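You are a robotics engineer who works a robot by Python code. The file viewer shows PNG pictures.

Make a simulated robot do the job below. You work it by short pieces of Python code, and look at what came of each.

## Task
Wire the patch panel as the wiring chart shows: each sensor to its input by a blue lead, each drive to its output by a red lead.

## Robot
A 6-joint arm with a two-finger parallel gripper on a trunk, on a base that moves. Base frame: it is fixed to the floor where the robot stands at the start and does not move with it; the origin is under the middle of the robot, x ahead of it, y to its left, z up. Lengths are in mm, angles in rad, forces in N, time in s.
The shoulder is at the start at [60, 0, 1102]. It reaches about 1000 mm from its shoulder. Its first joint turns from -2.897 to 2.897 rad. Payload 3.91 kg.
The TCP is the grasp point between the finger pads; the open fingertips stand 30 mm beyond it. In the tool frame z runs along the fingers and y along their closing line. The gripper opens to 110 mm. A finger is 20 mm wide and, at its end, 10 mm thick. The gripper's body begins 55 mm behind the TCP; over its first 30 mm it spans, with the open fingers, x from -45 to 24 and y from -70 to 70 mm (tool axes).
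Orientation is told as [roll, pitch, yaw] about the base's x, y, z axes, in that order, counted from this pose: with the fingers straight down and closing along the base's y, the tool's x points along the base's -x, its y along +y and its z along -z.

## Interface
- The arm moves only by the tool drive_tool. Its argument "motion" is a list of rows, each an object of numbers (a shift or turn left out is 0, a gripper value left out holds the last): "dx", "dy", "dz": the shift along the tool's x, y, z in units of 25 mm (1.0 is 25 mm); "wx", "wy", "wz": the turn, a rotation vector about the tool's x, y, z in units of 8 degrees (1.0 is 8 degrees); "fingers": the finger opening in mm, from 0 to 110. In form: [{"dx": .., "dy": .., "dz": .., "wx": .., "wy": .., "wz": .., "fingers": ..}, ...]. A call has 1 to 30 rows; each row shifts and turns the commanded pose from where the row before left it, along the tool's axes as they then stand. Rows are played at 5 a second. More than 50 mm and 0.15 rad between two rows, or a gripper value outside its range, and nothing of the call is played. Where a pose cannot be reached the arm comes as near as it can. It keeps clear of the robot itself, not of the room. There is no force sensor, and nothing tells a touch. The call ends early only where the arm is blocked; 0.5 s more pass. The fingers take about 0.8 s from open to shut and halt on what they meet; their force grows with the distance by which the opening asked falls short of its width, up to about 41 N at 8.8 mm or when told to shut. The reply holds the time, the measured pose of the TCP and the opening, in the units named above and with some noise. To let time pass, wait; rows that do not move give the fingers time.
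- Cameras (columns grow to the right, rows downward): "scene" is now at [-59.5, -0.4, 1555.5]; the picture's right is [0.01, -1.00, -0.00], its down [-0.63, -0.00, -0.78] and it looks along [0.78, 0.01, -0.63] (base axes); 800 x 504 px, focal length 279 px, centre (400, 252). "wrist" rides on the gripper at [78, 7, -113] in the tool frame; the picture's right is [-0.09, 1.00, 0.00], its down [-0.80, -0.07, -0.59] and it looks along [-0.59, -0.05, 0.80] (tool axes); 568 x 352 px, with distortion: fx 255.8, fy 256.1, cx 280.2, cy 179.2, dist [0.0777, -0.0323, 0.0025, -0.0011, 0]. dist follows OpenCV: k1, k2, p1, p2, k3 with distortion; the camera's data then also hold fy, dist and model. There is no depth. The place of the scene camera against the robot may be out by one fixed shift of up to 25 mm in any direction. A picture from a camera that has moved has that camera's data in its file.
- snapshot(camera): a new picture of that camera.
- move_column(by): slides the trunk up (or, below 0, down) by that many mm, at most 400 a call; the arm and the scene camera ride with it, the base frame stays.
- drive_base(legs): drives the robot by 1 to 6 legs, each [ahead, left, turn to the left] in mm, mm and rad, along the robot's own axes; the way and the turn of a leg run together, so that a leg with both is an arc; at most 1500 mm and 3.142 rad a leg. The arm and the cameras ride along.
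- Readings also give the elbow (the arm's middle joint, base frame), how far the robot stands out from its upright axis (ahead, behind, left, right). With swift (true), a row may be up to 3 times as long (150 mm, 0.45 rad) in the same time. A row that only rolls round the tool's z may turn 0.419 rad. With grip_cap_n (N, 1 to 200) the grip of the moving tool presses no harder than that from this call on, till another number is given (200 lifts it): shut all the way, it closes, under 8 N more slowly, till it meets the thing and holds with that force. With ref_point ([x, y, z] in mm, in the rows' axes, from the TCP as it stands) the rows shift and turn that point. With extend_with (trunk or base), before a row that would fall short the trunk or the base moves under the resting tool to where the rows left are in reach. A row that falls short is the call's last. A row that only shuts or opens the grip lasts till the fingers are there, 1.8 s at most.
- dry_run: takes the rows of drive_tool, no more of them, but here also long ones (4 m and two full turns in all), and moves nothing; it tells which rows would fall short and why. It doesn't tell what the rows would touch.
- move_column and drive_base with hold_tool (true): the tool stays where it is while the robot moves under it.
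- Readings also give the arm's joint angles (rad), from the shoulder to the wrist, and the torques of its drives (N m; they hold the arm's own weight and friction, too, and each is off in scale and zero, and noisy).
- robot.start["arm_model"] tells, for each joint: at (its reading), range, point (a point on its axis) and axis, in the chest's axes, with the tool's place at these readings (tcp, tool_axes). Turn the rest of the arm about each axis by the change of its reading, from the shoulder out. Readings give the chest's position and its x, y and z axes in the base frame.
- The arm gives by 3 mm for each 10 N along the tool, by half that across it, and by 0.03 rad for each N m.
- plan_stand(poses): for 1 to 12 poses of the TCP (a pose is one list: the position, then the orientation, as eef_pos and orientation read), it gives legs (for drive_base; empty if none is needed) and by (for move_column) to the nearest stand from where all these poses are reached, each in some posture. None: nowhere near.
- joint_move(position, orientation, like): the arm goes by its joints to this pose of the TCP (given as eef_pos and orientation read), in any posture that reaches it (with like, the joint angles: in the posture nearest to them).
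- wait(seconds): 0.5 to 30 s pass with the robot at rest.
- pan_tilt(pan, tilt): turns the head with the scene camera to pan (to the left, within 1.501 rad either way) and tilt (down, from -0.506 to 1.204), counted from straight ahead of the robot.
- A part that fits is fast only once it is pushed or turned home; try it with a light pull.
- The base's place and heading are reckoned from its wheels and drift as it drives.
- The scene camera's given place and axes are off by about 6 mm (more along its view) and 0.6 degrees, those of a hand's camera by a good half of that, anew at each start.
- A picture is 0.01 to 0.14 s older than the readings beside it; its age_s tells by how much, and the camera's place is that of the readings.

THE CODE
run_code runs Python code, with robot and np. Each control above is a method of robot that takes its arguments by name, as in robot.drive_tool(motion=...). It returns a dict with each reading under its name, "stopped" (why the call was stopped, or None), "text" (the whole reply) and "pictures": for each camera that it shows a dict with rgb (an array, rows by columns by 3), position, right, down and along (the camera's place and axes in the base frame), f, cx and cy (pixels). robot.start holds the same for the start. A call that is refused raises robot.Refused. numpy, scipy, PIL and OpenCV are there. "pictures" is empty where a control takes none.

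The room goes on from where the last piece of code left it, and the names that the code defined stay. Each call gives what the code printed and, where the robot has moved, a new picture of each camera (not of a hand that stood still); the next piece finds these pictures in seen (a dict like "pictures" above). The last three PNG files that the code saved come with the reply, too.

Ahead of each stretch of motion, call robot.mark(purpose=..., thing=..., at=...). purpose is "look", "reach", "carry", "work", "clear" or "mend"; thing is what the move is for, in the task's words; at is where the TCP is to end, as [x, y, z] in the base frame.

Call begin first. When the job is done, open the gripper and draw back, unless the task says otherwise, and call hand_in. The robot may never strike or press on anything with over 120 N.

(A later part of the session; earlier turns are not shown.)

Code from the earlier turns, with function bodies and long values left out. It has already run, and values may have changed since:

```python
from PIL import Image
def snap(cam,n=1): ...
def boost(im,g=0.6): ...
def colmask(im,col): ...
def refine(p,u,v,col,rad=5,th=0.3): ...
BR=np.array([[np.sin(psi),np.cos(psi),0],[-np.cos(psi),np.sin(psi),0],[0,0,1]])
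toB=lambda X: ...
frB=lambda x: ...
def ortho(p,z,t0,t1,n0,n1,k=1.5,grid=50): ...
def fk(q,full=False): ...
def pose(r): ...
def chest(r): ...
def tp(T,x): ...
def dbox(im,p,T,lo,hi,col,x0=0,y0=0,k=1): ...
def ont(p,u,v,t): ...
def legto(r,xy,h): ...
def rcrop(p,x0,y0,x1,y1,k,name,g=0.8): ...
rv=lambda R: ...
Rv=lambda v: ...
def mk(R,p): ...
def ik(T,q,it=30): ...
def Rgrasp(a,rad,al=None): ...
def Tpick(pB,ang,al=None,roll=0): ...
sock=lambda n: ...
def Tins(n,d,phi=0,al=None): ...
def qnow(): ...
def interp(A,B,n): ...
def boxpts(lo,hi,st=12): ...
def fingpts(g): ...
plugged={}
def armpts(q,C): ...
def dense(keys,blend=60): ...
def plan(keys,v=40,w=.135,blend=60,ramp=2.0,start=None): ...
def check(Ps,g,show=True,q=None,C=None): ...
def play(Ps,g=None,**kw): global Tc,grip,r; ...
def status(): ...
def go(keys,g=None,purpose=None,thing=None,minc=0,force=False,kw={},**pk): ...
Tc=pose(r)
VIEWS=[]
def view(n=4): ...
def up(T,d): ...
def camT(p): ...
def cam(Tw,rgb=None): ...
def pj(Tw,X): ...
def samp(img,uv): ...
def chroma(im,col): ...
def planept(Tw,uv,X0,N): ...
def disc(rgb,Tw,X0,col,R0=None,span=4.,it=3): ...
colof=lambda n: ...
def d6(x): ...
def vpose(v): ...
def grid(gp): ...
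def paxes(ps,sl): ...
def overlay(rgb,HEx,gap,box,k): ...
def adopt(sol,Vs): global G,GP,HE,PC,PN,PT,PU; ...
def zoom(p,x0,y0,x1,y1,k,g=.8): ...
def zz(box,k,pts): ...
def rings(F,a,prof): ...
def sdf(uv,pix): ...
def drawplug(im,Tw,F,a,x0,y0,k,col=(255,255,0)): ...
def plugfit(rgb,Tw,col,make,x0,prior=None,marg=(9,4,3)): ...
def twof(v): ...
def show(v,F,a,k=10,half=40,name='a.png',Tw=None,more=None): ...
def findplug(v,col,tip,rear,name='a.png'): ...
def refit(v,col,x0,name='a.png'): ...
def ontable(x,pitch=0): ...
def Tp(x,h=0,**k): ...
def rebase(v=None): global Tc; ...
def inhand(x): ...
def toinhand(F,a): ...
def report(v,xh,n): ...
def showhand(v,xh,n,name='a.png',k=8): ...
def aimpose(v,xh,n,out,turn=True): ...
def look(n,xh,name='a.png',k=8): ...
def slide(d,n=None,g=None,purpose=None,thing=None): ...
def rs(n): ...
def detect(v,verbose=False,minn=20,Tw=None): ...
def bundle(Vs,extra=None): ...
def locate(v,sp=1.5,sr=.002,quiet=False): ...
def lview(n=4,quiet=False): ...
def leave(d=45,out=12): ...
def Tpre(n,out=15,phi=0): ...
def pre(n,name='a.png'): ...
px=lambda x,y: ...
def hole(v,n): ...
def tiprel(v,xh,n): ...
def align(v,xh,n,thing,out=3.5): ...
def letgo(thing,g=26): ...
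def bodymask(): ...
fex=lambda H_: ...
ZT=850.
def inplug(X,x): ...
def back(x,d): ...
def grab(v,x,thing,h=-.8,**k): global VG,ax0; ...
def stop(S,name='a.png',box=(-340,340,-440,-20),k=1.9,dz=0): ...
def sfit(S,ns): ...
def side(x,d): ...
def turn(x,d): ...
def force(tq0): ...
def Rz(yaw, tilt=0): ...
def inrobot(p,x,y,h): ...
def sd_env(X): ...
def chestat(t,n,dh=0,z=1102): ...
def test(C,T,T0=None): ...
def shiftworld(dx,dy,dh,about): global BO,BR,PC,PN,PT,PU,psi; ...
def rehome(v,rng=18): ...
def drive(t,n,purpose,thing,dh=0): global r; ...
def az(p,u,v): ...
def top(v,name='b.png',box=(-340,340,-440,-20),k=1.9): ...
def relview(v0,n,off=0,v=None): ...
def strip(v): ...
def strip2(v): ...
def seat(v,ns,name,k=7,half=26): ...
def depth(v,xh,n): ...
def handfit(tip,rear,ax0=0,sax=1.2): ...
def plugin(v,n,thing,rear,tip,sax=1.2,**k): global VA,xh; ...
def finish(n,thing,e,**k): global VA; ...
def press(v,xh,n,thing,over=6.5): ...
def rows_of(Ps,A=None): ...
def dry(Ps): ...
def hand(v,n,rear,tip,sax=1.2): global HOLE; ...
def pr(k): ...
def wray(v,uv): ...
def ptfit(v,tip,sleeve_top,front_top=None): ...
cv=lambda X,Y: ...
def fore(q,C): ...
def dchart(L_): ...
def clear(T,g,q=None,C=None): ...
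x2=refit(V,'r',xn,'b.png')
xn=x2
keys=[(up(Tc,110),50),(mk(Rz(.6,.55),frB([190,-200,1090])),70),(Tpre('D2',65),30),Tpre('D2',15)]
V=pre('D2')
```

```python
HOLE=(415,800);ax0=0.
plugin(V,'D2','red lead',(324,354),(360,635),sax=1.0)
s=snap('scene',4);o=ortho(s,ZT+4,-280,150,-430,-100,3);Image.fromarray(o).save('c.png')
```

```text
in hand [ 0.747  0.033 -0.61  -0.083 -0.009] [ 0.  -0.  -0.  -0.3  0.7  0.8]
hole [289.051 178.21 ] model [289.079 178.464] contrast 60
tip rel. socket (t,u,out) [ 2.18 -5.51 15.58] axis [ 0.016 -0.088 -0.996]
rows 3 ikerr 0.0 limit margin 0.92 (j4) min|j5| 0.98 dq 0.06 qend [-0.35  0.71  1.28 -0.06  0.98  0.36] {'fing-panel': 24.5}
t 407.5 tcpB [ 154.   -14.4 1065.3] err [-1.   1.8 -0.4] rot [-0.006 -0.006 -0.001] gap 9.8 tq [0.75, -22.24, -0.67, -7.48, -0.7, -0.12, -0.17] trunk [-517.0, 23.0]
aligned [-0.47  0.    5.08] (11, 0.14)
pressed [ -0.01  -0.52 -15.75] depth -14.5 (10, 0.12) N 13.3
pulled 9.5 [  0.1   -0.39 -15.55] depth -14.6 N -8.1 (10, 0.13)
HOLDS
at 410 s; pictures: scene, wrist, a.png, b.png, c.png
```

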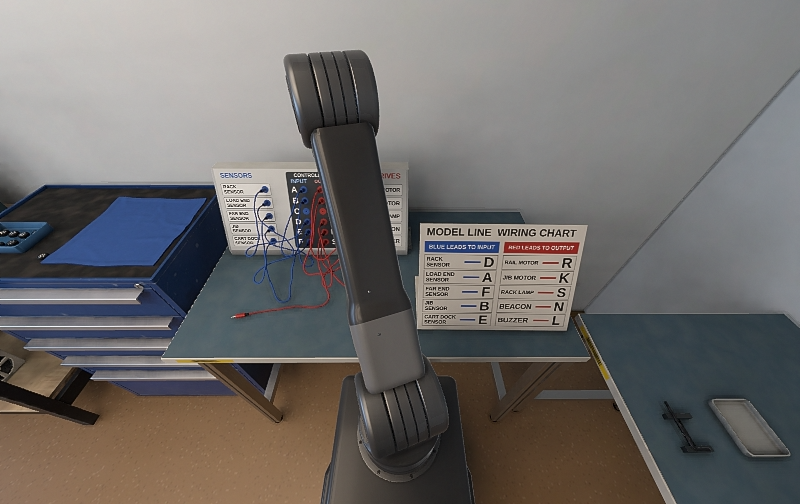

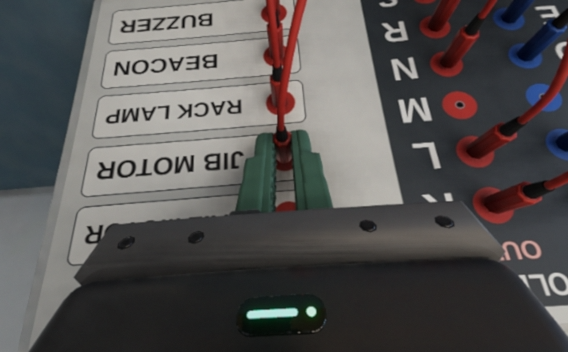

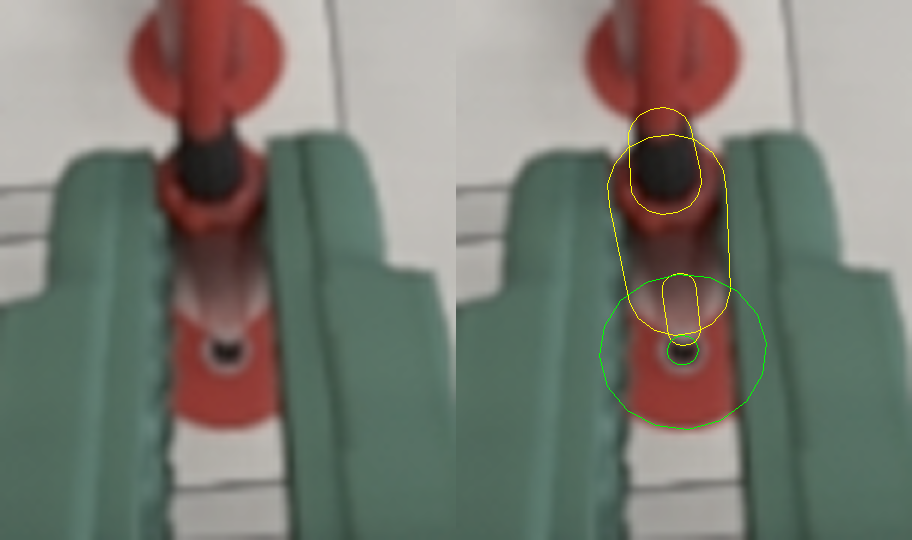

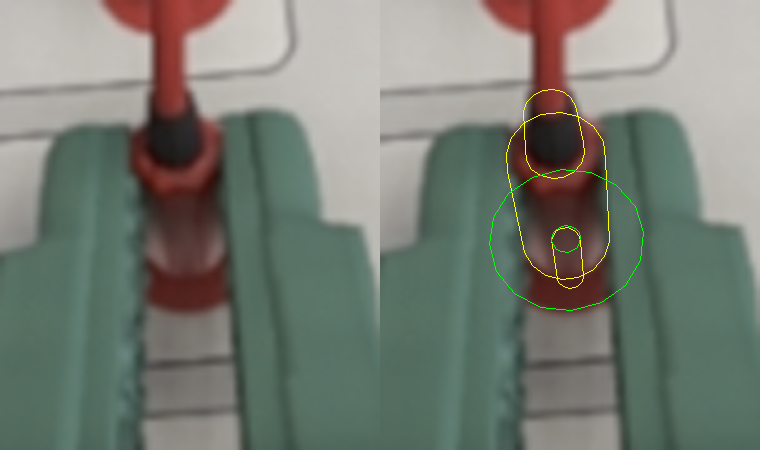

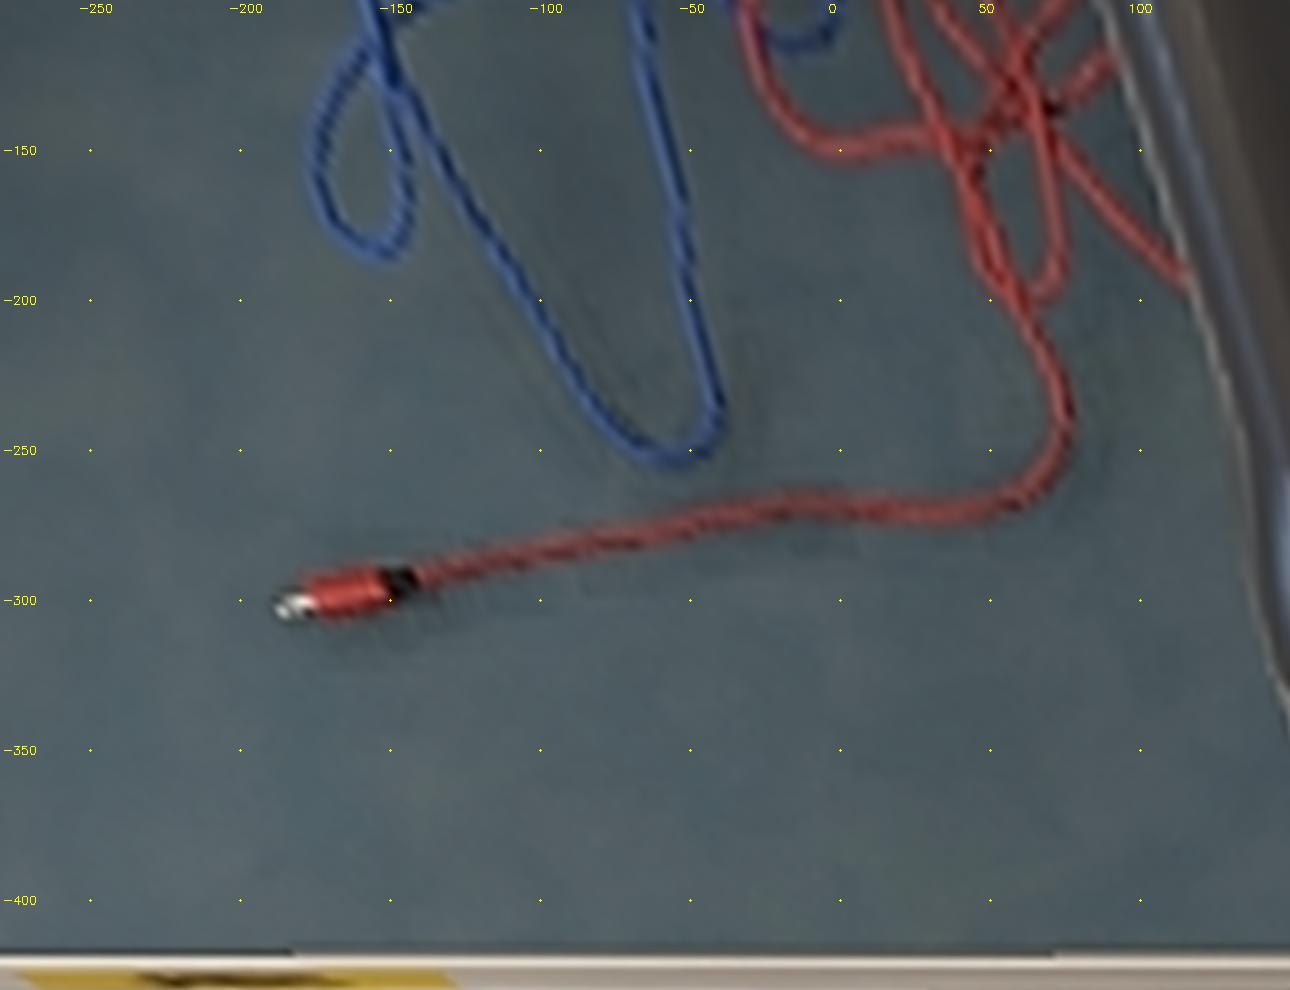

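```python
xr=[-171,-296,3.34]
letgo('red lead',24)
keys=[(leave(),20),(mk(Rz(2.1,.45),frB([70,-200,1120])),80),Tp(xr,50)]
Ps=plan(keys);ck=check(Ps,24);print(ck['Q'][::2].round(2));dry(Ps)
go(keys,purpose='reach',thing='red lead',minc=-1)
V=lview();xn=refit(V,'r',xr)
```

```text
rows 18 ikerr 0.0 limit margin 0.80 (j2) min|j5| 0.41 dq 0.22 qend [-0.92  0.82  1.54  0.79  0.56 -1.49] {'fing-panel': 15.4, 'fing-plugs': 7.4}
[[-0.34  0.75  1.24 -0.05  0.98  0.35]
 [-0.35  0.68  1.25 -0.05  1.04  0.35]
 [-0.44  0.52  1.48 -0.06  0.88  0.28]
 [-0.56  0.38  1.7  -0.07  0.7   0.23]
 [-0.69  0.33  1.84 -0.04  0.54  0.09]
 [-0.77  0.39  1.85  0.14  0.44 -0.22]
 [-0.82  0.5   1.79  0.4   0.41 -0.64]
 [-0.86  0.62  1.71  0.62  0.45 -1.05]
 [-0.9   0.75  1.6   0.76  0.51 -1.36]
 [-0.92  0.82  1.54  0.79  0.56 -1.49]]
every row is in reach
rows 18 ikerr 0.0 limit margin 0.80 (j2) min|j5| 0.41 dq 0.22 qend [-0.92  0.82  1.54  0.79  0.56 -1.49] {'fing-panel': 15.4, 'fing-plugs': 7.3}
t 415.7 tcpB [-157.7 -292.6  930.5] err [-0.9  0.6 -0.6] rot [0.007 0.004 0.002] gap 23.7 tq [0.49, -21.15, -0.81, -5.3, -0.09, 0.14, -0.09] trunk [-517.0, 23.0]
no sockets
plug [-173.203 -295.357    3.373] from [-171.   -296.      3.34] rms 0.188
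at 416 s; pictures: scene, wrist, a.png
```

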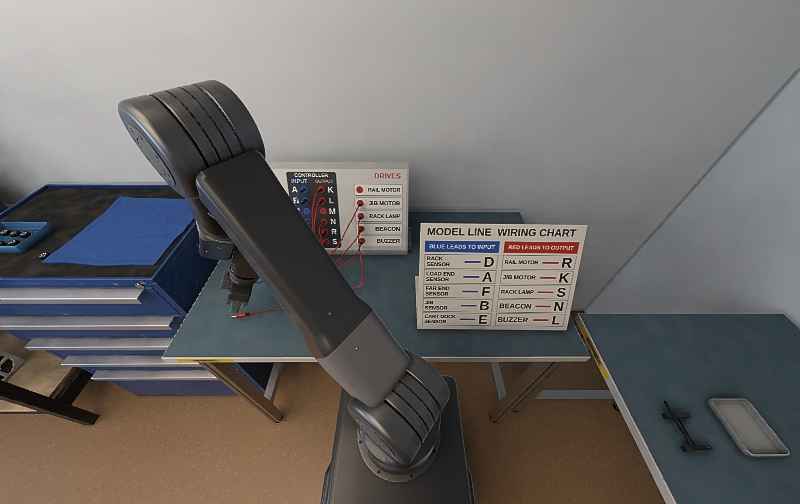

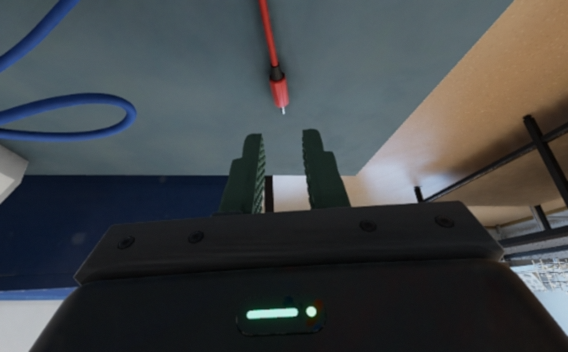

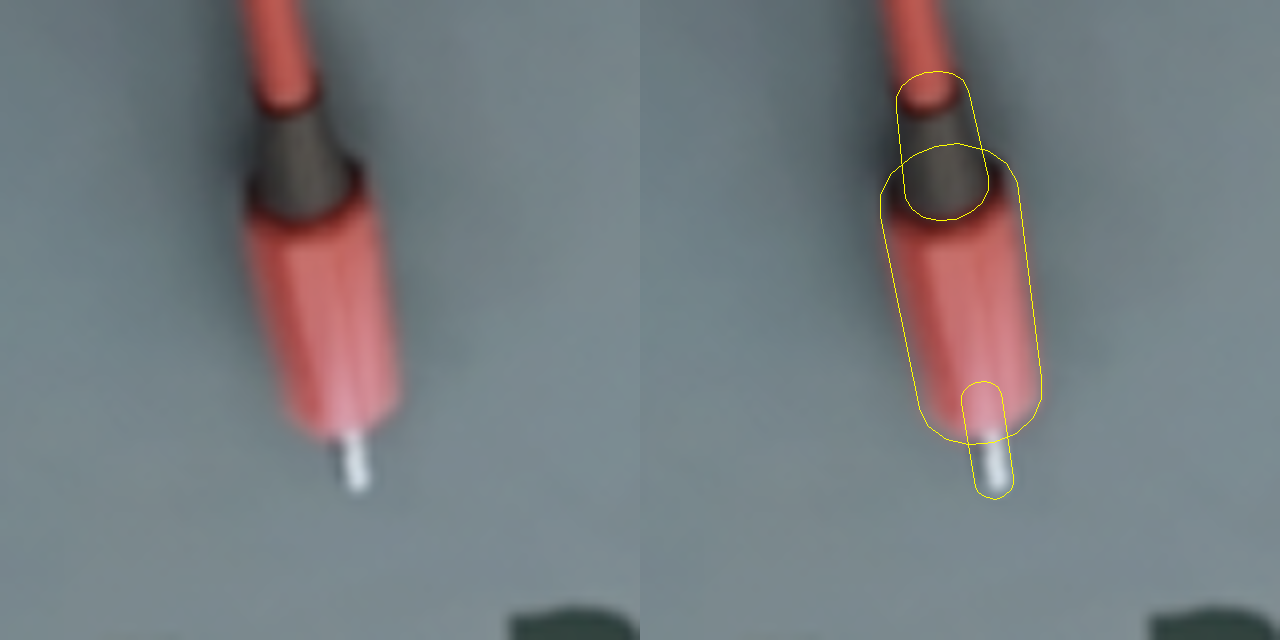

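```python
grab(V,xn,'red lead')
keys=[(mk(Tc[:3,:3],Tc[:3,3]+BR@[20,0,100]),50),(mk(Rz(2.4,.5),frB([40,-240,1100])),80),(Tpre('D1',70),35),Tpre('D1',15)]
go(keys,purpose='carry',thing='red lead',v=28,w=.12,minc=-2)
V=pre('D1')
Image.fromarray(np.concatenate([zoom(VG,255,112,315,192,12,.65),zoom(V,255,112,315,192,12,.7)],1)).save('a.png')
s=snap('scene',4);Image.fromarray(s['rgb'][130:390,180:480]).resize((1200,1040),Image.LANCZOS).save('c.png')
```

```text
rows 5 ikerr 0.0 limit margin 1.11 (j2) min|j5| 0.53 dq 0.05 qend [-0.9   0.93  1.51  0.89  0.53 -1.65] {'fing-table': -0.7}
t 417.0 tcpB [-158.3 -290.4  879.8] err [ 0.8  1.6 -0.5] rot [-0.004 -0.     0.004] gap 23.8 tq [0.91, -19.76, -0.63, -3.68, -0.06, -0.01, -0.1] trunk [-517.0, 23.0]
t 418.0 tcpB [-158.3 -290.   879.8] err [ 0.8  2.1 -0.5] rot [-0.003 -0.     0.002] gap 10.0 tq [-0.28, -21.28, -0.82, -3.03, 0.08, 0.35, -0.12] trunk [-517.0, 23.0]
no sockets
from table [ 1.557 -0.122  1.195 -0.002  0.001]
rows 24 ikerr 0.0 limit margin 0.79 (j2) min|j5| 0.47 dq 0.18 qend [-0.34  0.72  1.13 -0.03  1.21  0.33] {'fing-table': 8.5}
t 423.8 tcpB [ 153.6   -3.6 1109.7] err [-1.4  1.1 -0.3] rot [-0.002 -0.001 -0.007] gap 10.0 tq [-0.02, -22.08, -0.83, -8.78, -0.87, 0.11, -0.07] trunk [-517.0, 23.0]
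locate {'A': 36, 'B': 20, 'C': 39, 'D': 25, 'E': 34, 'F': 22, 'K': 34, 'L': 35, 'M': 48, 'N': 28, 'R': 25, 'S': 25, 'D1': 20, 'D3': 33, 'D4': 24} shift [ 1.07 -1.07  1.9 ] [-0.001  0.001  0.002] res 0.28
at 424 s; pictures: scene, wrist, a.png, c.png
```

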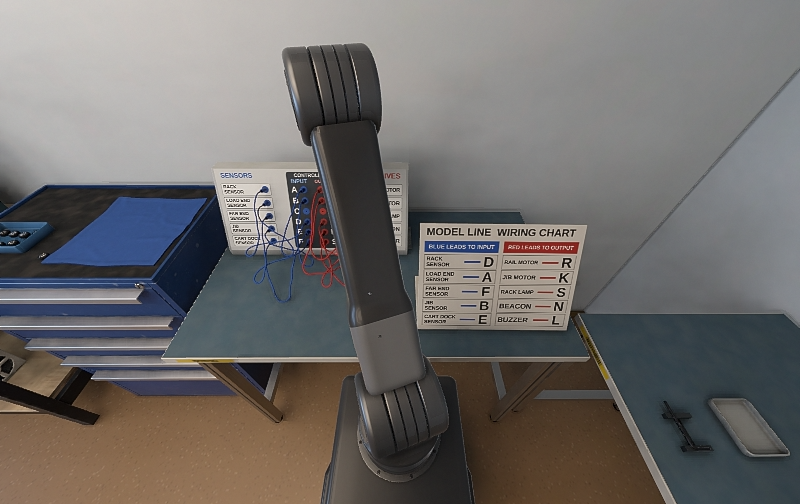

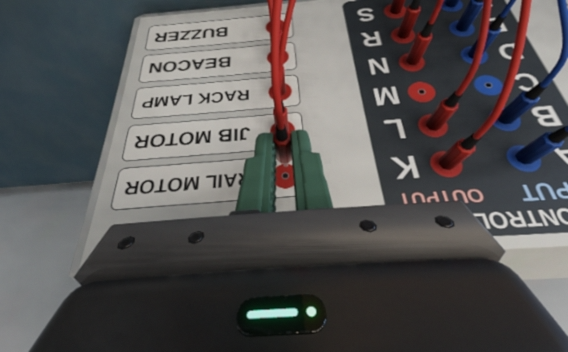

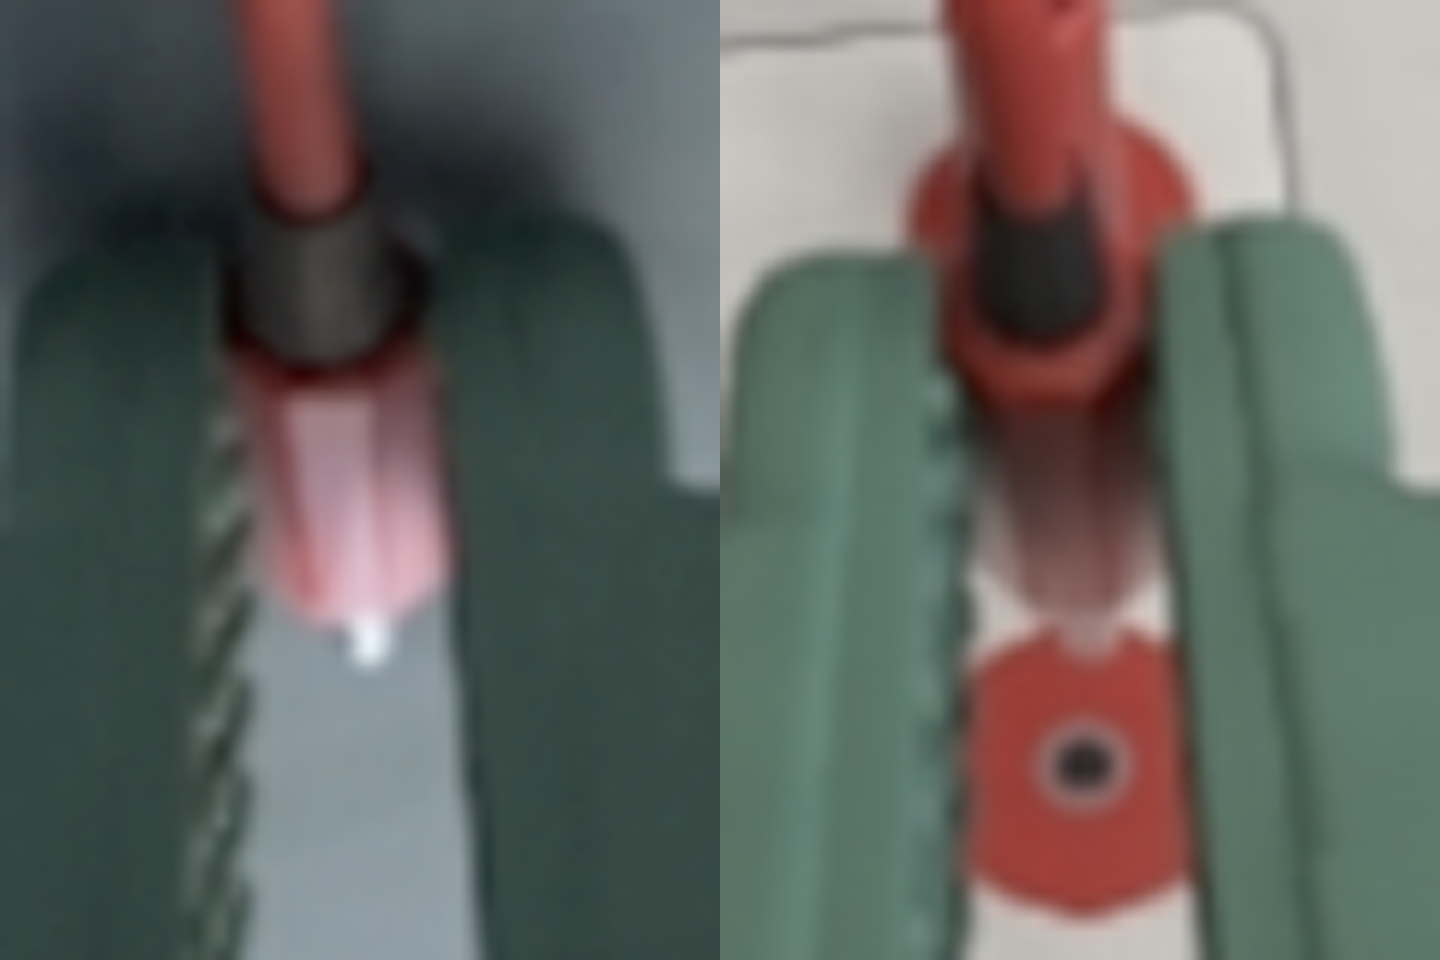

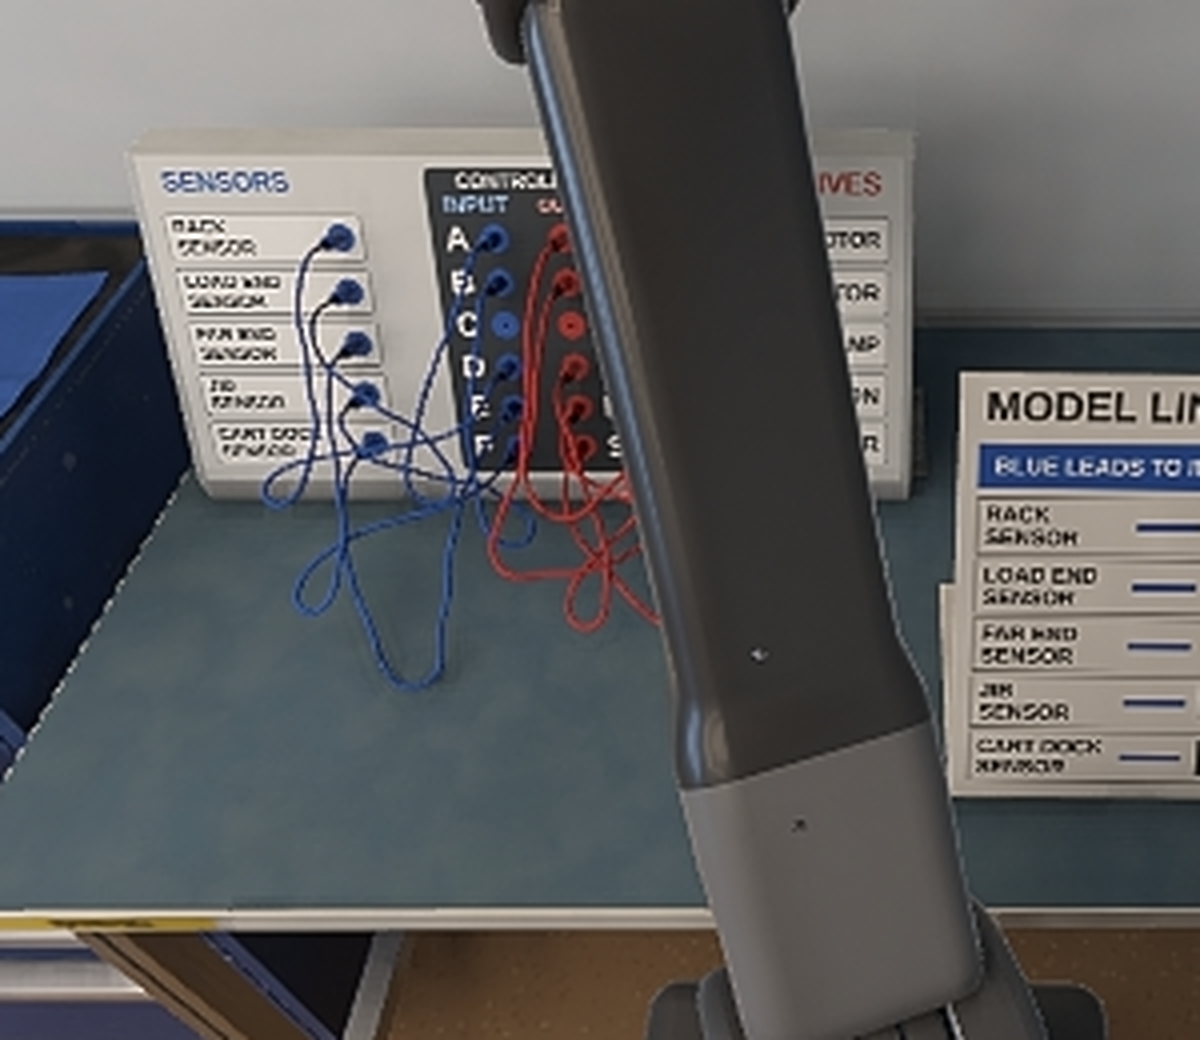

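```python
plugin(V,'D1','red lead',(322,345),(369,662))
```

```text
in hand [ 1.561 -0.2   -0.551 -0.02   0.004] [ 0.  0.  0. -0.  0.  0.]
hole [284.801 175.258] model [284.661 175.518] contrast 53
tip rel. socket (t,u,out) [-1.37 -1.16 14.66] axis [-0.009 -0.02  -1.   ]
rows 3 ikerr 0.0 limit margin 0.80 (j4) min|j5| 1.19 dq 0.01 qend [-0.34  0.73  1.11 -0.04  1.19  0.34] {}
t 424.9 tcpB [ 153.1    2.9 1106.1] err [-1.5 -0.3  0.4] rot [-0.003 -0.004  0.   ] gap 10.0 tq [-0.08, -23.03, -0.72, -8.23, -0.92, -0.01, -0.11] trunk [-517.0, 23.0]
aligned [-0.21  0.25  4.6 ] (11, 0.25)
pressed [  0.13  -0.19 -15.06] depth -14.6 (10, 0.3) N 13.8
pulled 8.3 [  0.17  -0.06 -14.89] depth -14.8 N -4.7 (10, 0.3)
HOLDS
at 427 s; pictures: scene, wrist, a.png, b.png
```

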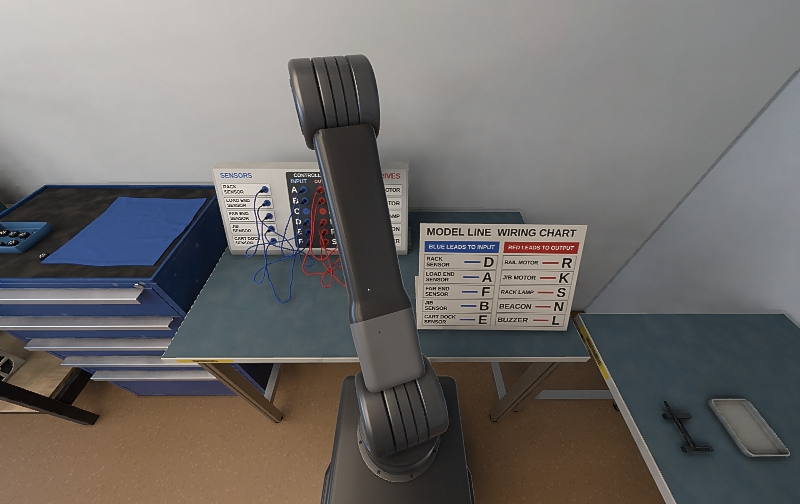

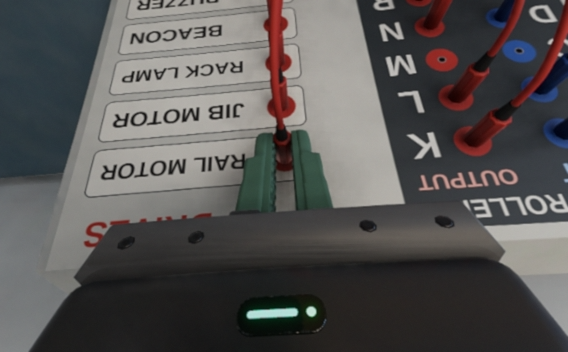

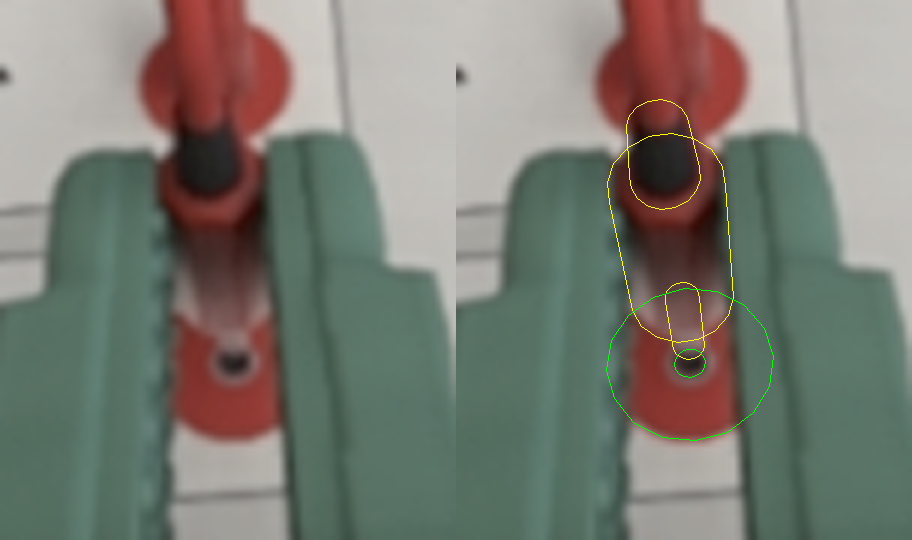

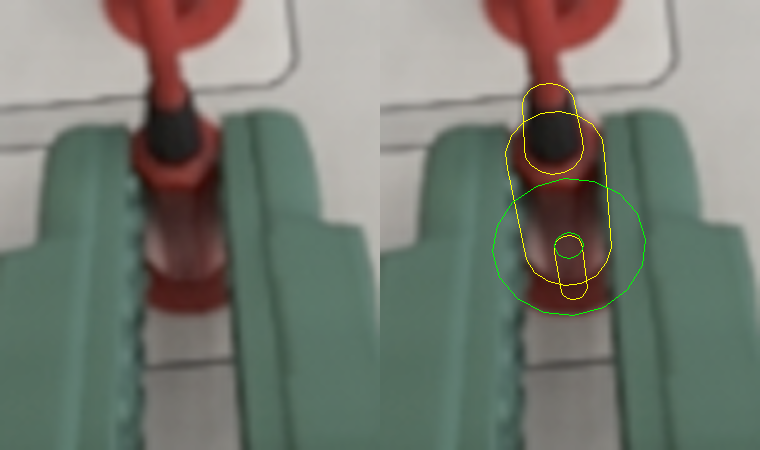

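```python
letgo('red lead',26)
Tend=mk(Rz(2.45,.42),frB([310,-120,1220]))
keys=[(leave(),20),Tend]
Ps=plan(keys);ck=check(Ps,50);dry(Ps)
go(keys,g=[26]*4+[50],purpose='clear',thing='patch panel',minc=-1)
V=lview(8);Image.fromarray(boost(V['rgb'],.8)[:230]).rotate(180).resize((1704,690),Image.LANCZOS).save('b.png')
s=snap('scene',8);Image.fromarray(s['rgb'][150:320,200:420]).resize((1540,1190),Image.LANCZOS).save('c.png')
seat(V,['D1','D2','D3','D4','D5'],'a.png',k=8,half=18)
```

```text
rows 10 ikerr 0.0 limit margin 0.75 (j4) min|j5| 1.11 dq 0.22 qend [ 0.07  0.29  1.41  0.36  1.2  -1.04] {'fing-panel': 15.9, 'fing-plugs': 20.0}
every row is in reach
rows 10 ikerr 0.0 limit margin 0.75 (j4) min|j5| 1.11 dq 0.22 qend [ 0.07  0.29  1.41  0.36  1.2  -1.04] {'fing-panel': 15.9, 'fing-plugs': 20.0}
t 430.9 tcpB [ 309.5 -121.1 1220.6] err [-0.5 -1.1  0.6] rot [0.001 0.009 0.004] gap 49.8 tq [0.12, -13.73, -0.63, -9.09, -0.5, -0.16, -0.09] trunk [-517.0, 23.0]
locate {'S3': 21, 'S5': 26, 'K': 33, 'L': 28, 'R': 24, 'S': 26, 'D1': 35, 'D2': 35, 'D3': 34, 'D4': 31, 'D5': 30} shift [ 0.5  -0.72  1.67] [-0.001  0.001  0.   ] res 0.29
at 431 s; pictures: scene, wrist, b.png, c.png, a.png
```

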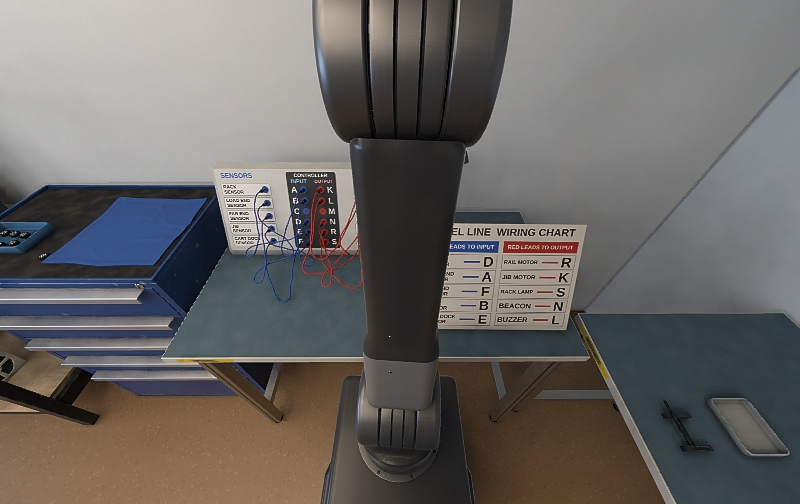

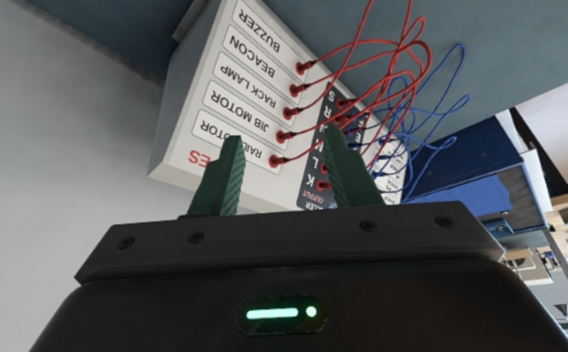

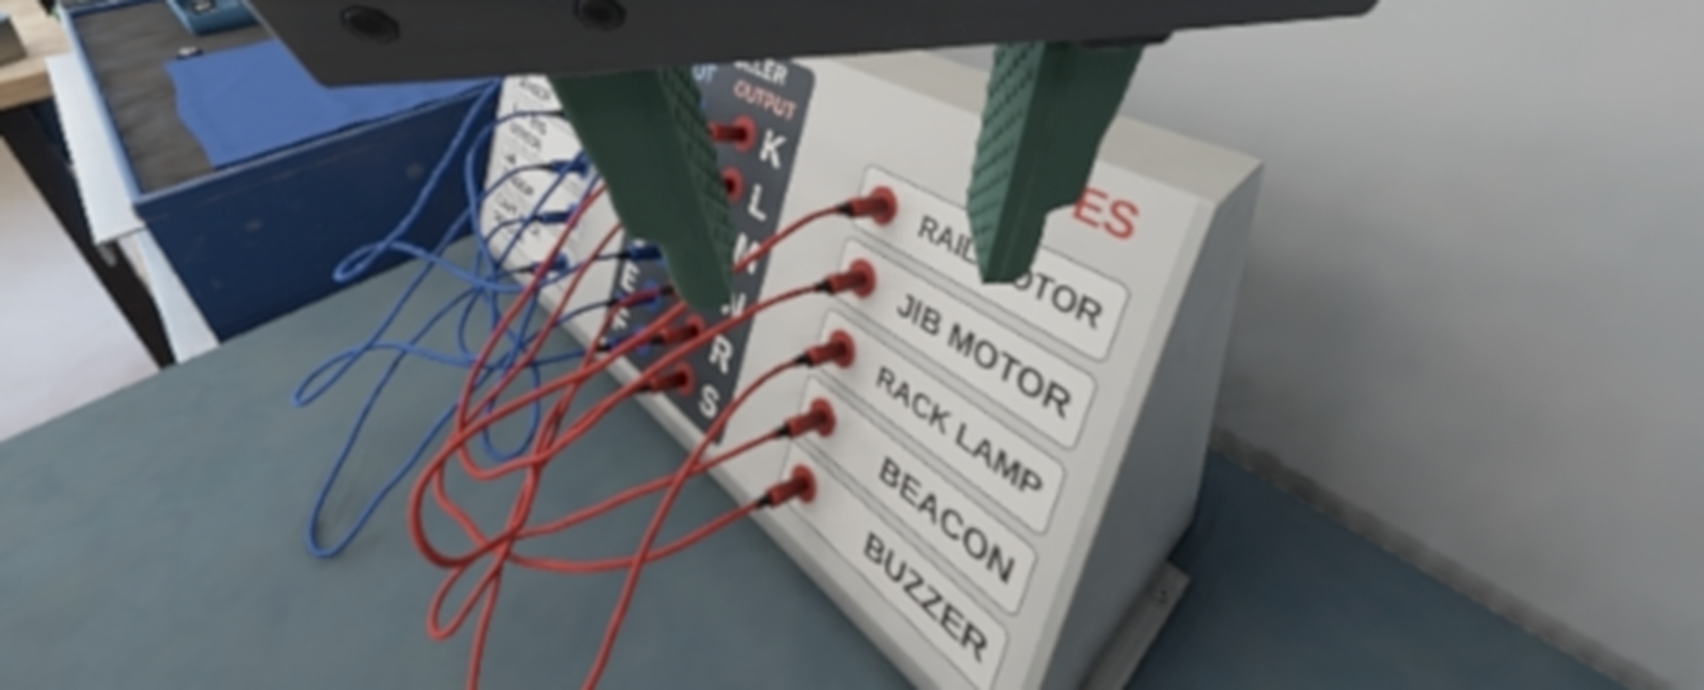

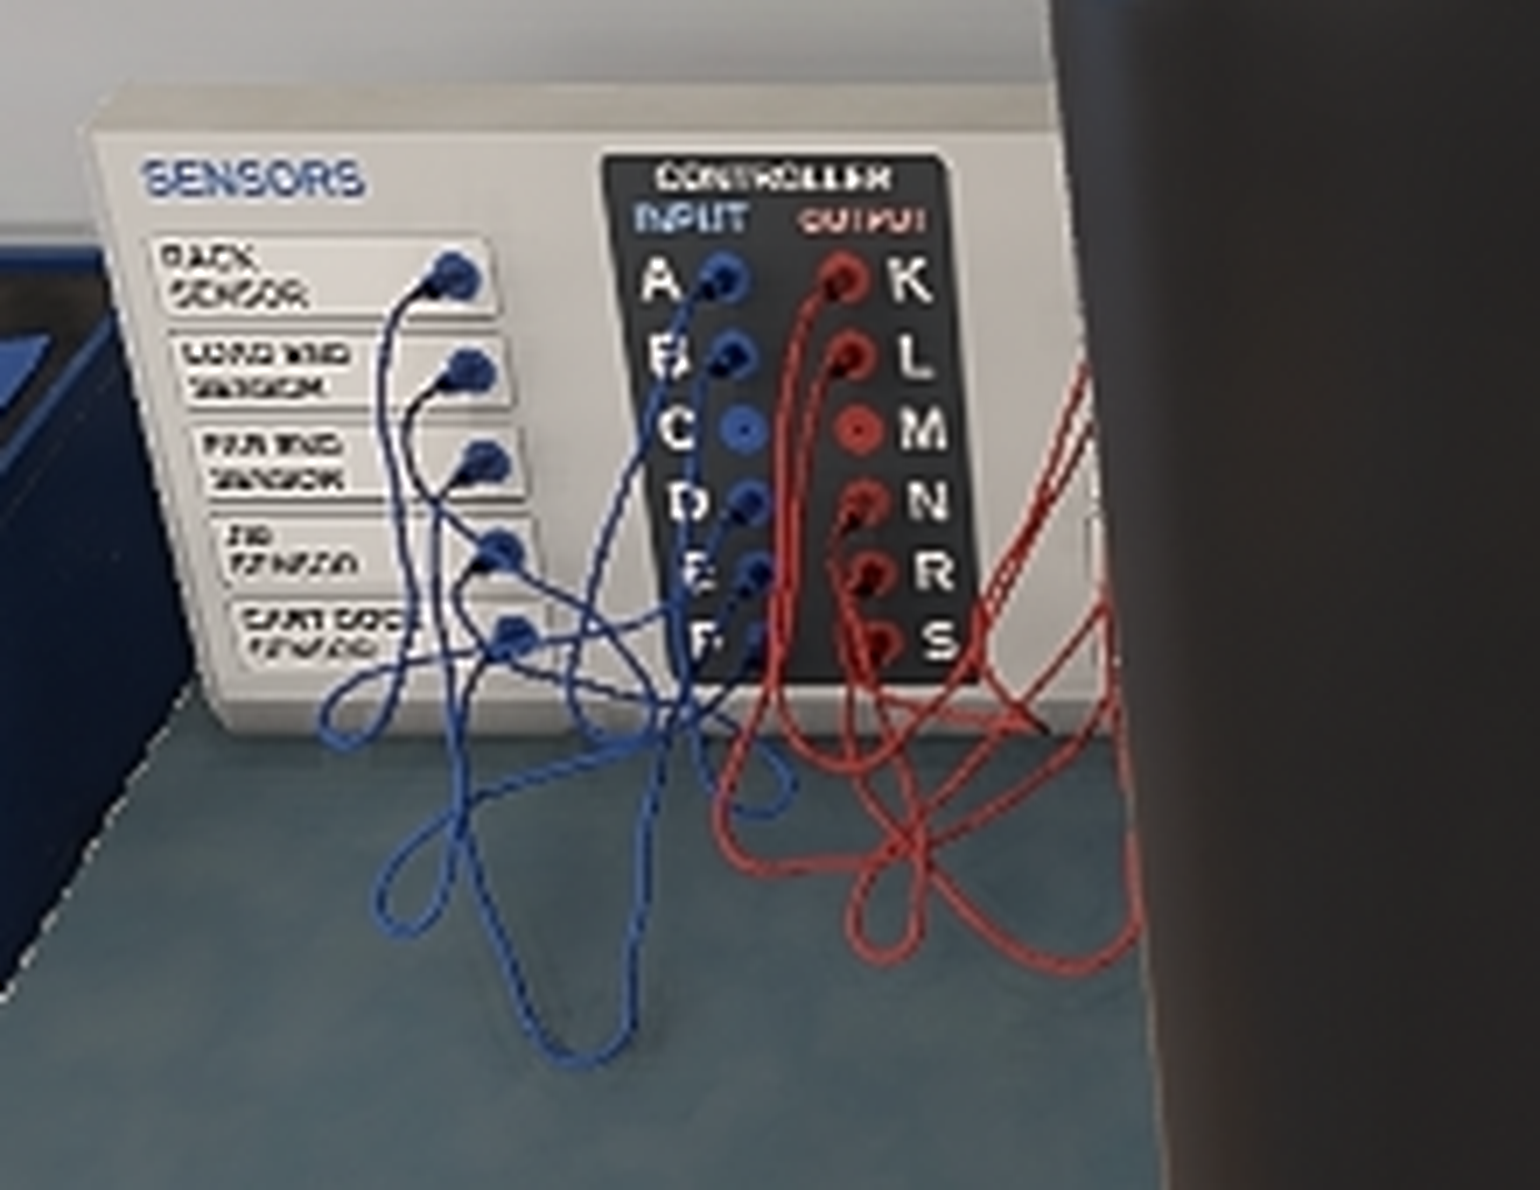

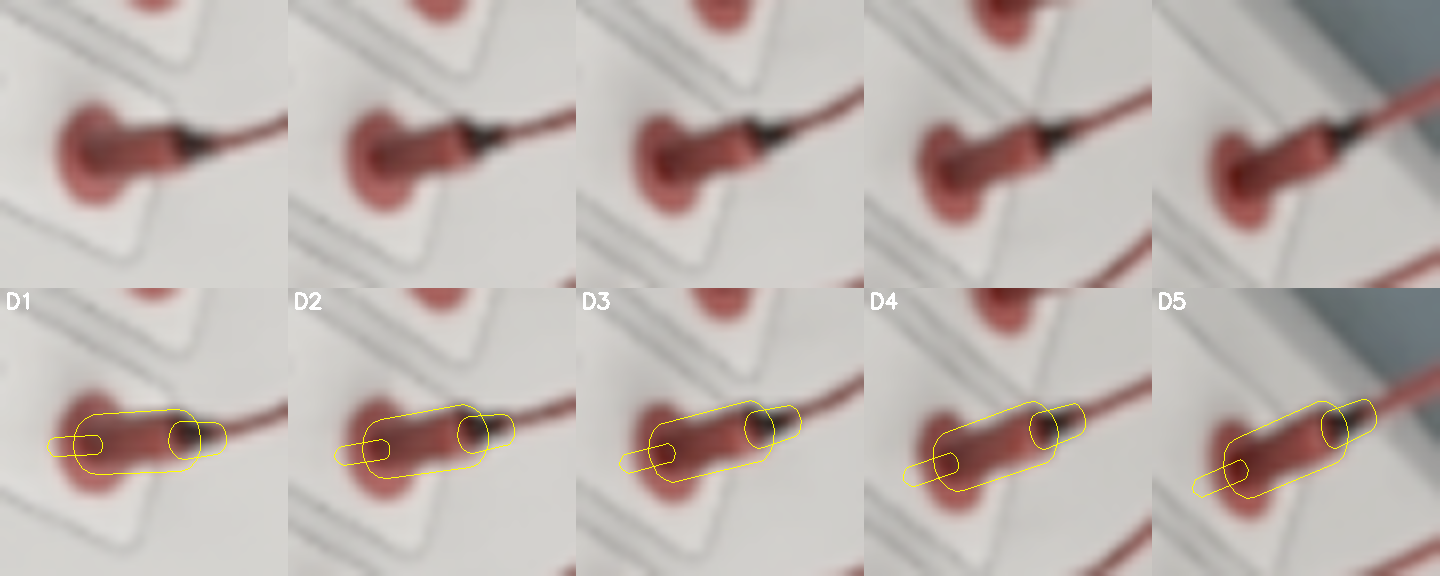

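```python
def near(n,out): 
    X=Tpre(n,out,.35 if n in 'KLNRS' else 0)[:3,3];c_=[v_ for v_ in VIEWS[-40:] if 'Tw' in v_ and v_['gap']<12 and np.linalg.norm(v_['T'][:3,3]-X)<8];return c_[-1]
vD2=near('D2',15);vD1=near('D1',15);vK=near('K',20)
seat(vD2,['L','N','R','S'],'a.png',k=5,half=32);A1_=np.array(Image.open('a.png'))
seat(vD1,['K','A','B'],'a.png',k=5,half=32);A2_=np.array(Image.open('a.png'))
Image.fromarray(np.concatenate([A1_,A2_[:,:320]],1)).save('a.png')
seat(vK,['S1','S2','S3','S4'],'b.png',k=6,half=30)
seat(vD2,['B','D','E','F'],'c.png',k=6,half=30)
print(sorted(plugged),len(plugged))
```

```text
['A', 'B', 'D', 'D1', 'D2', 'D3', 'D4', 'D5', 'E', 'F', 'K', 'L', 'N', 'R', 'S', 'S1', 'S2', 'S3', 'S4', 'S5'] 20
at 431 s; pictures: a.png, b.png, c.png
```

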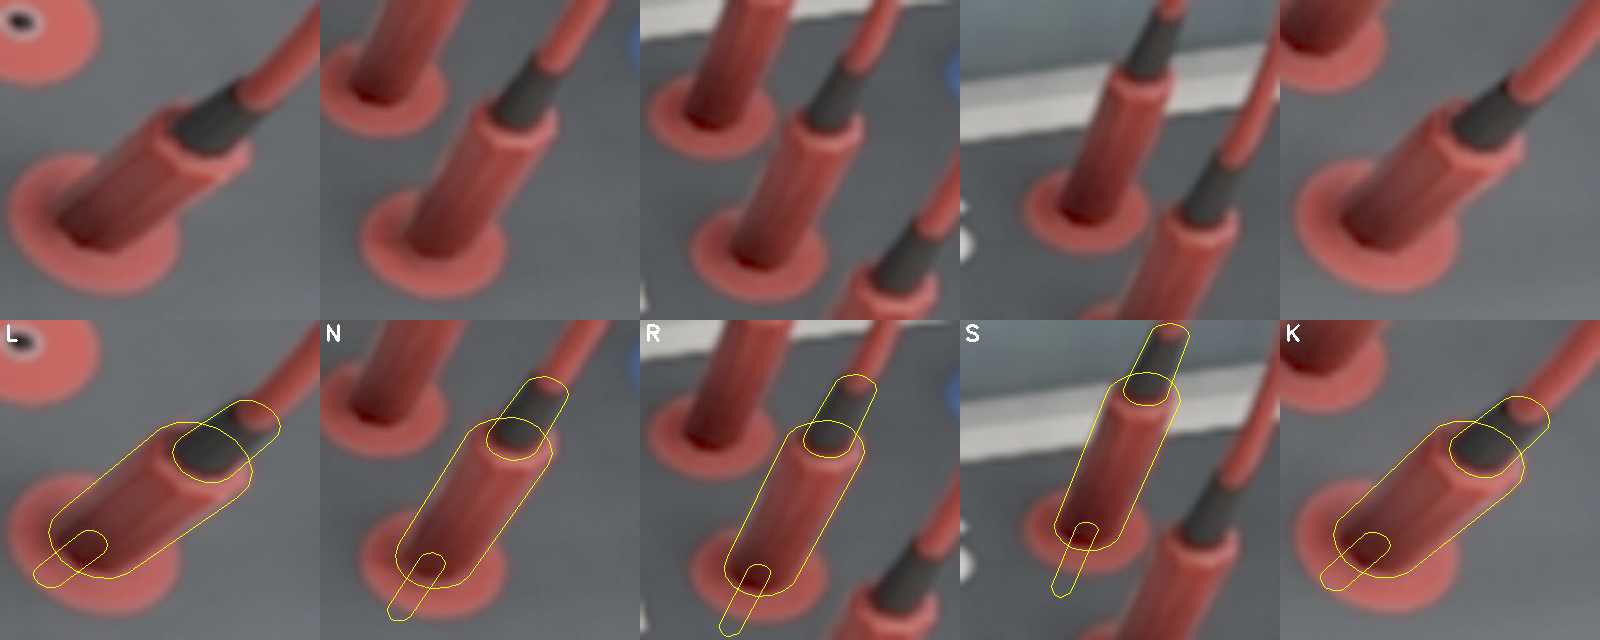

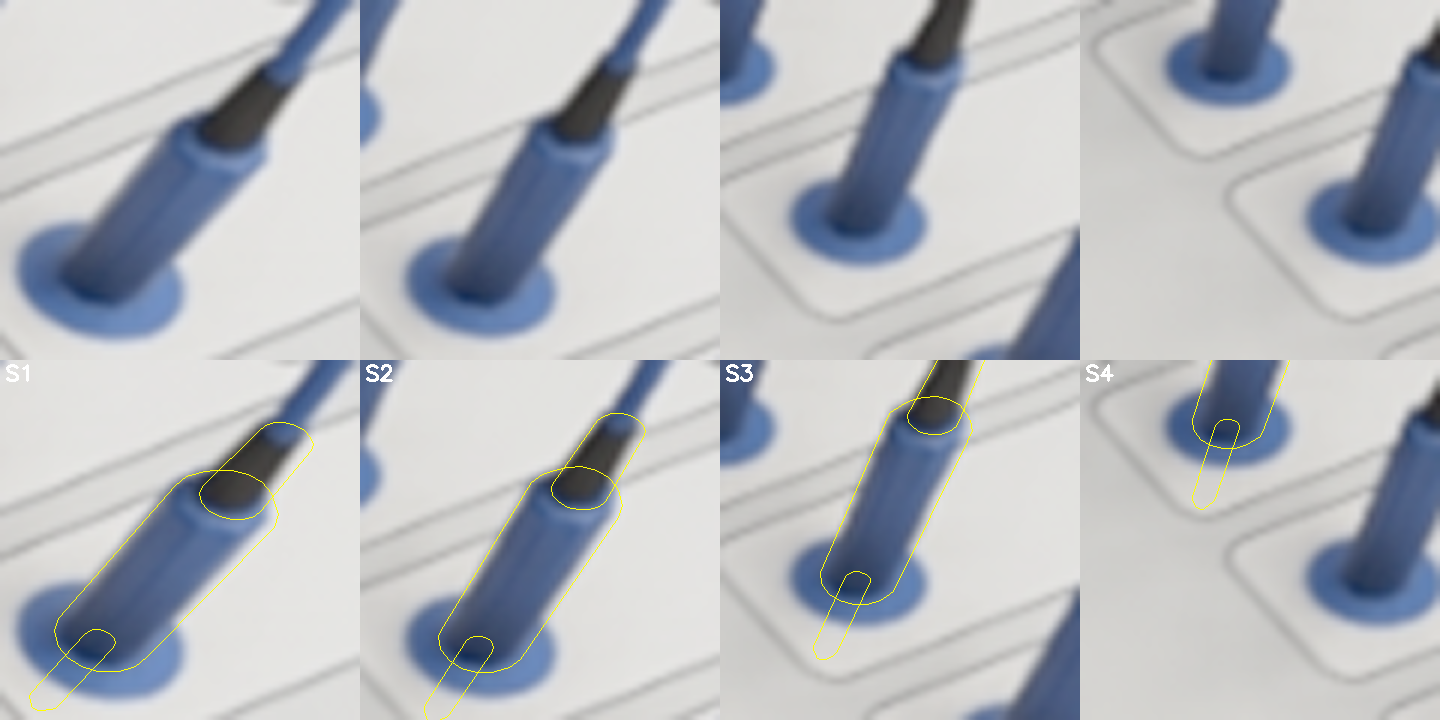

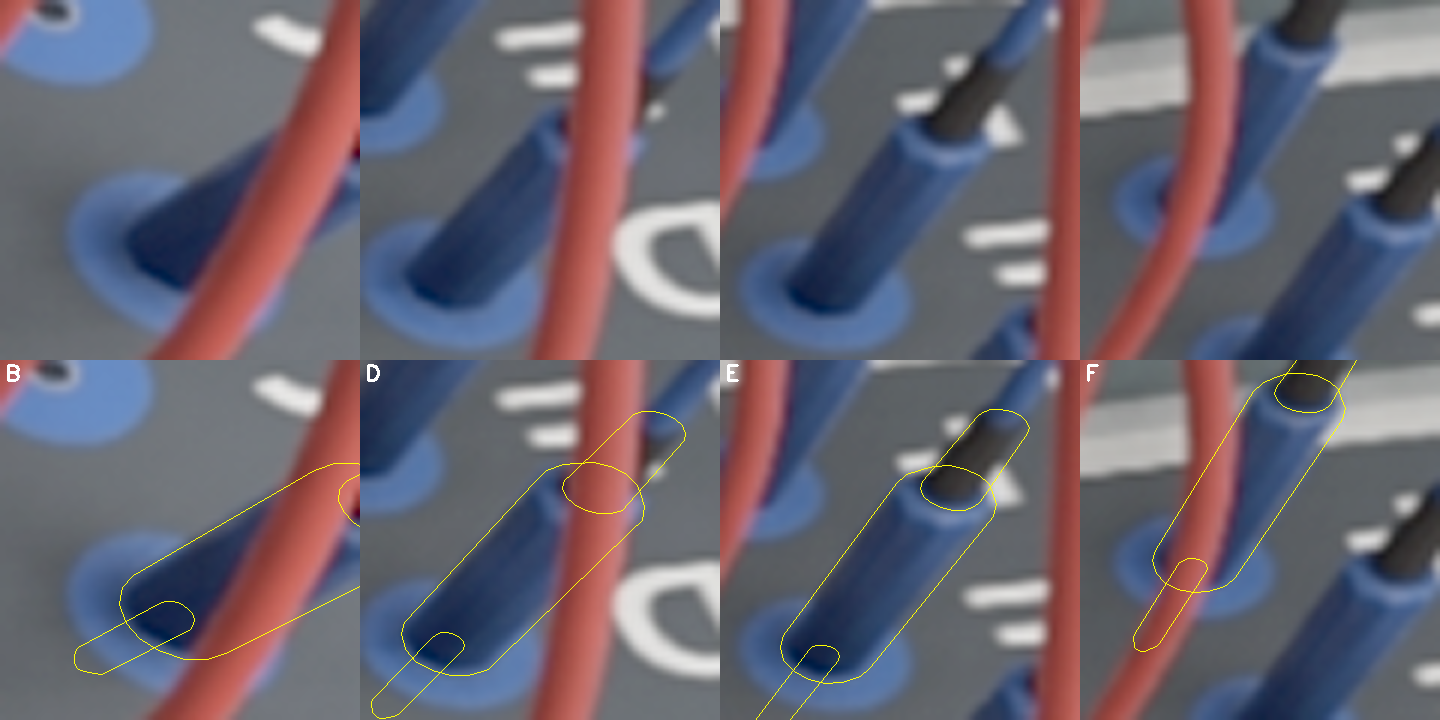

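Request:
hand_in()

```text
Handed in.
```

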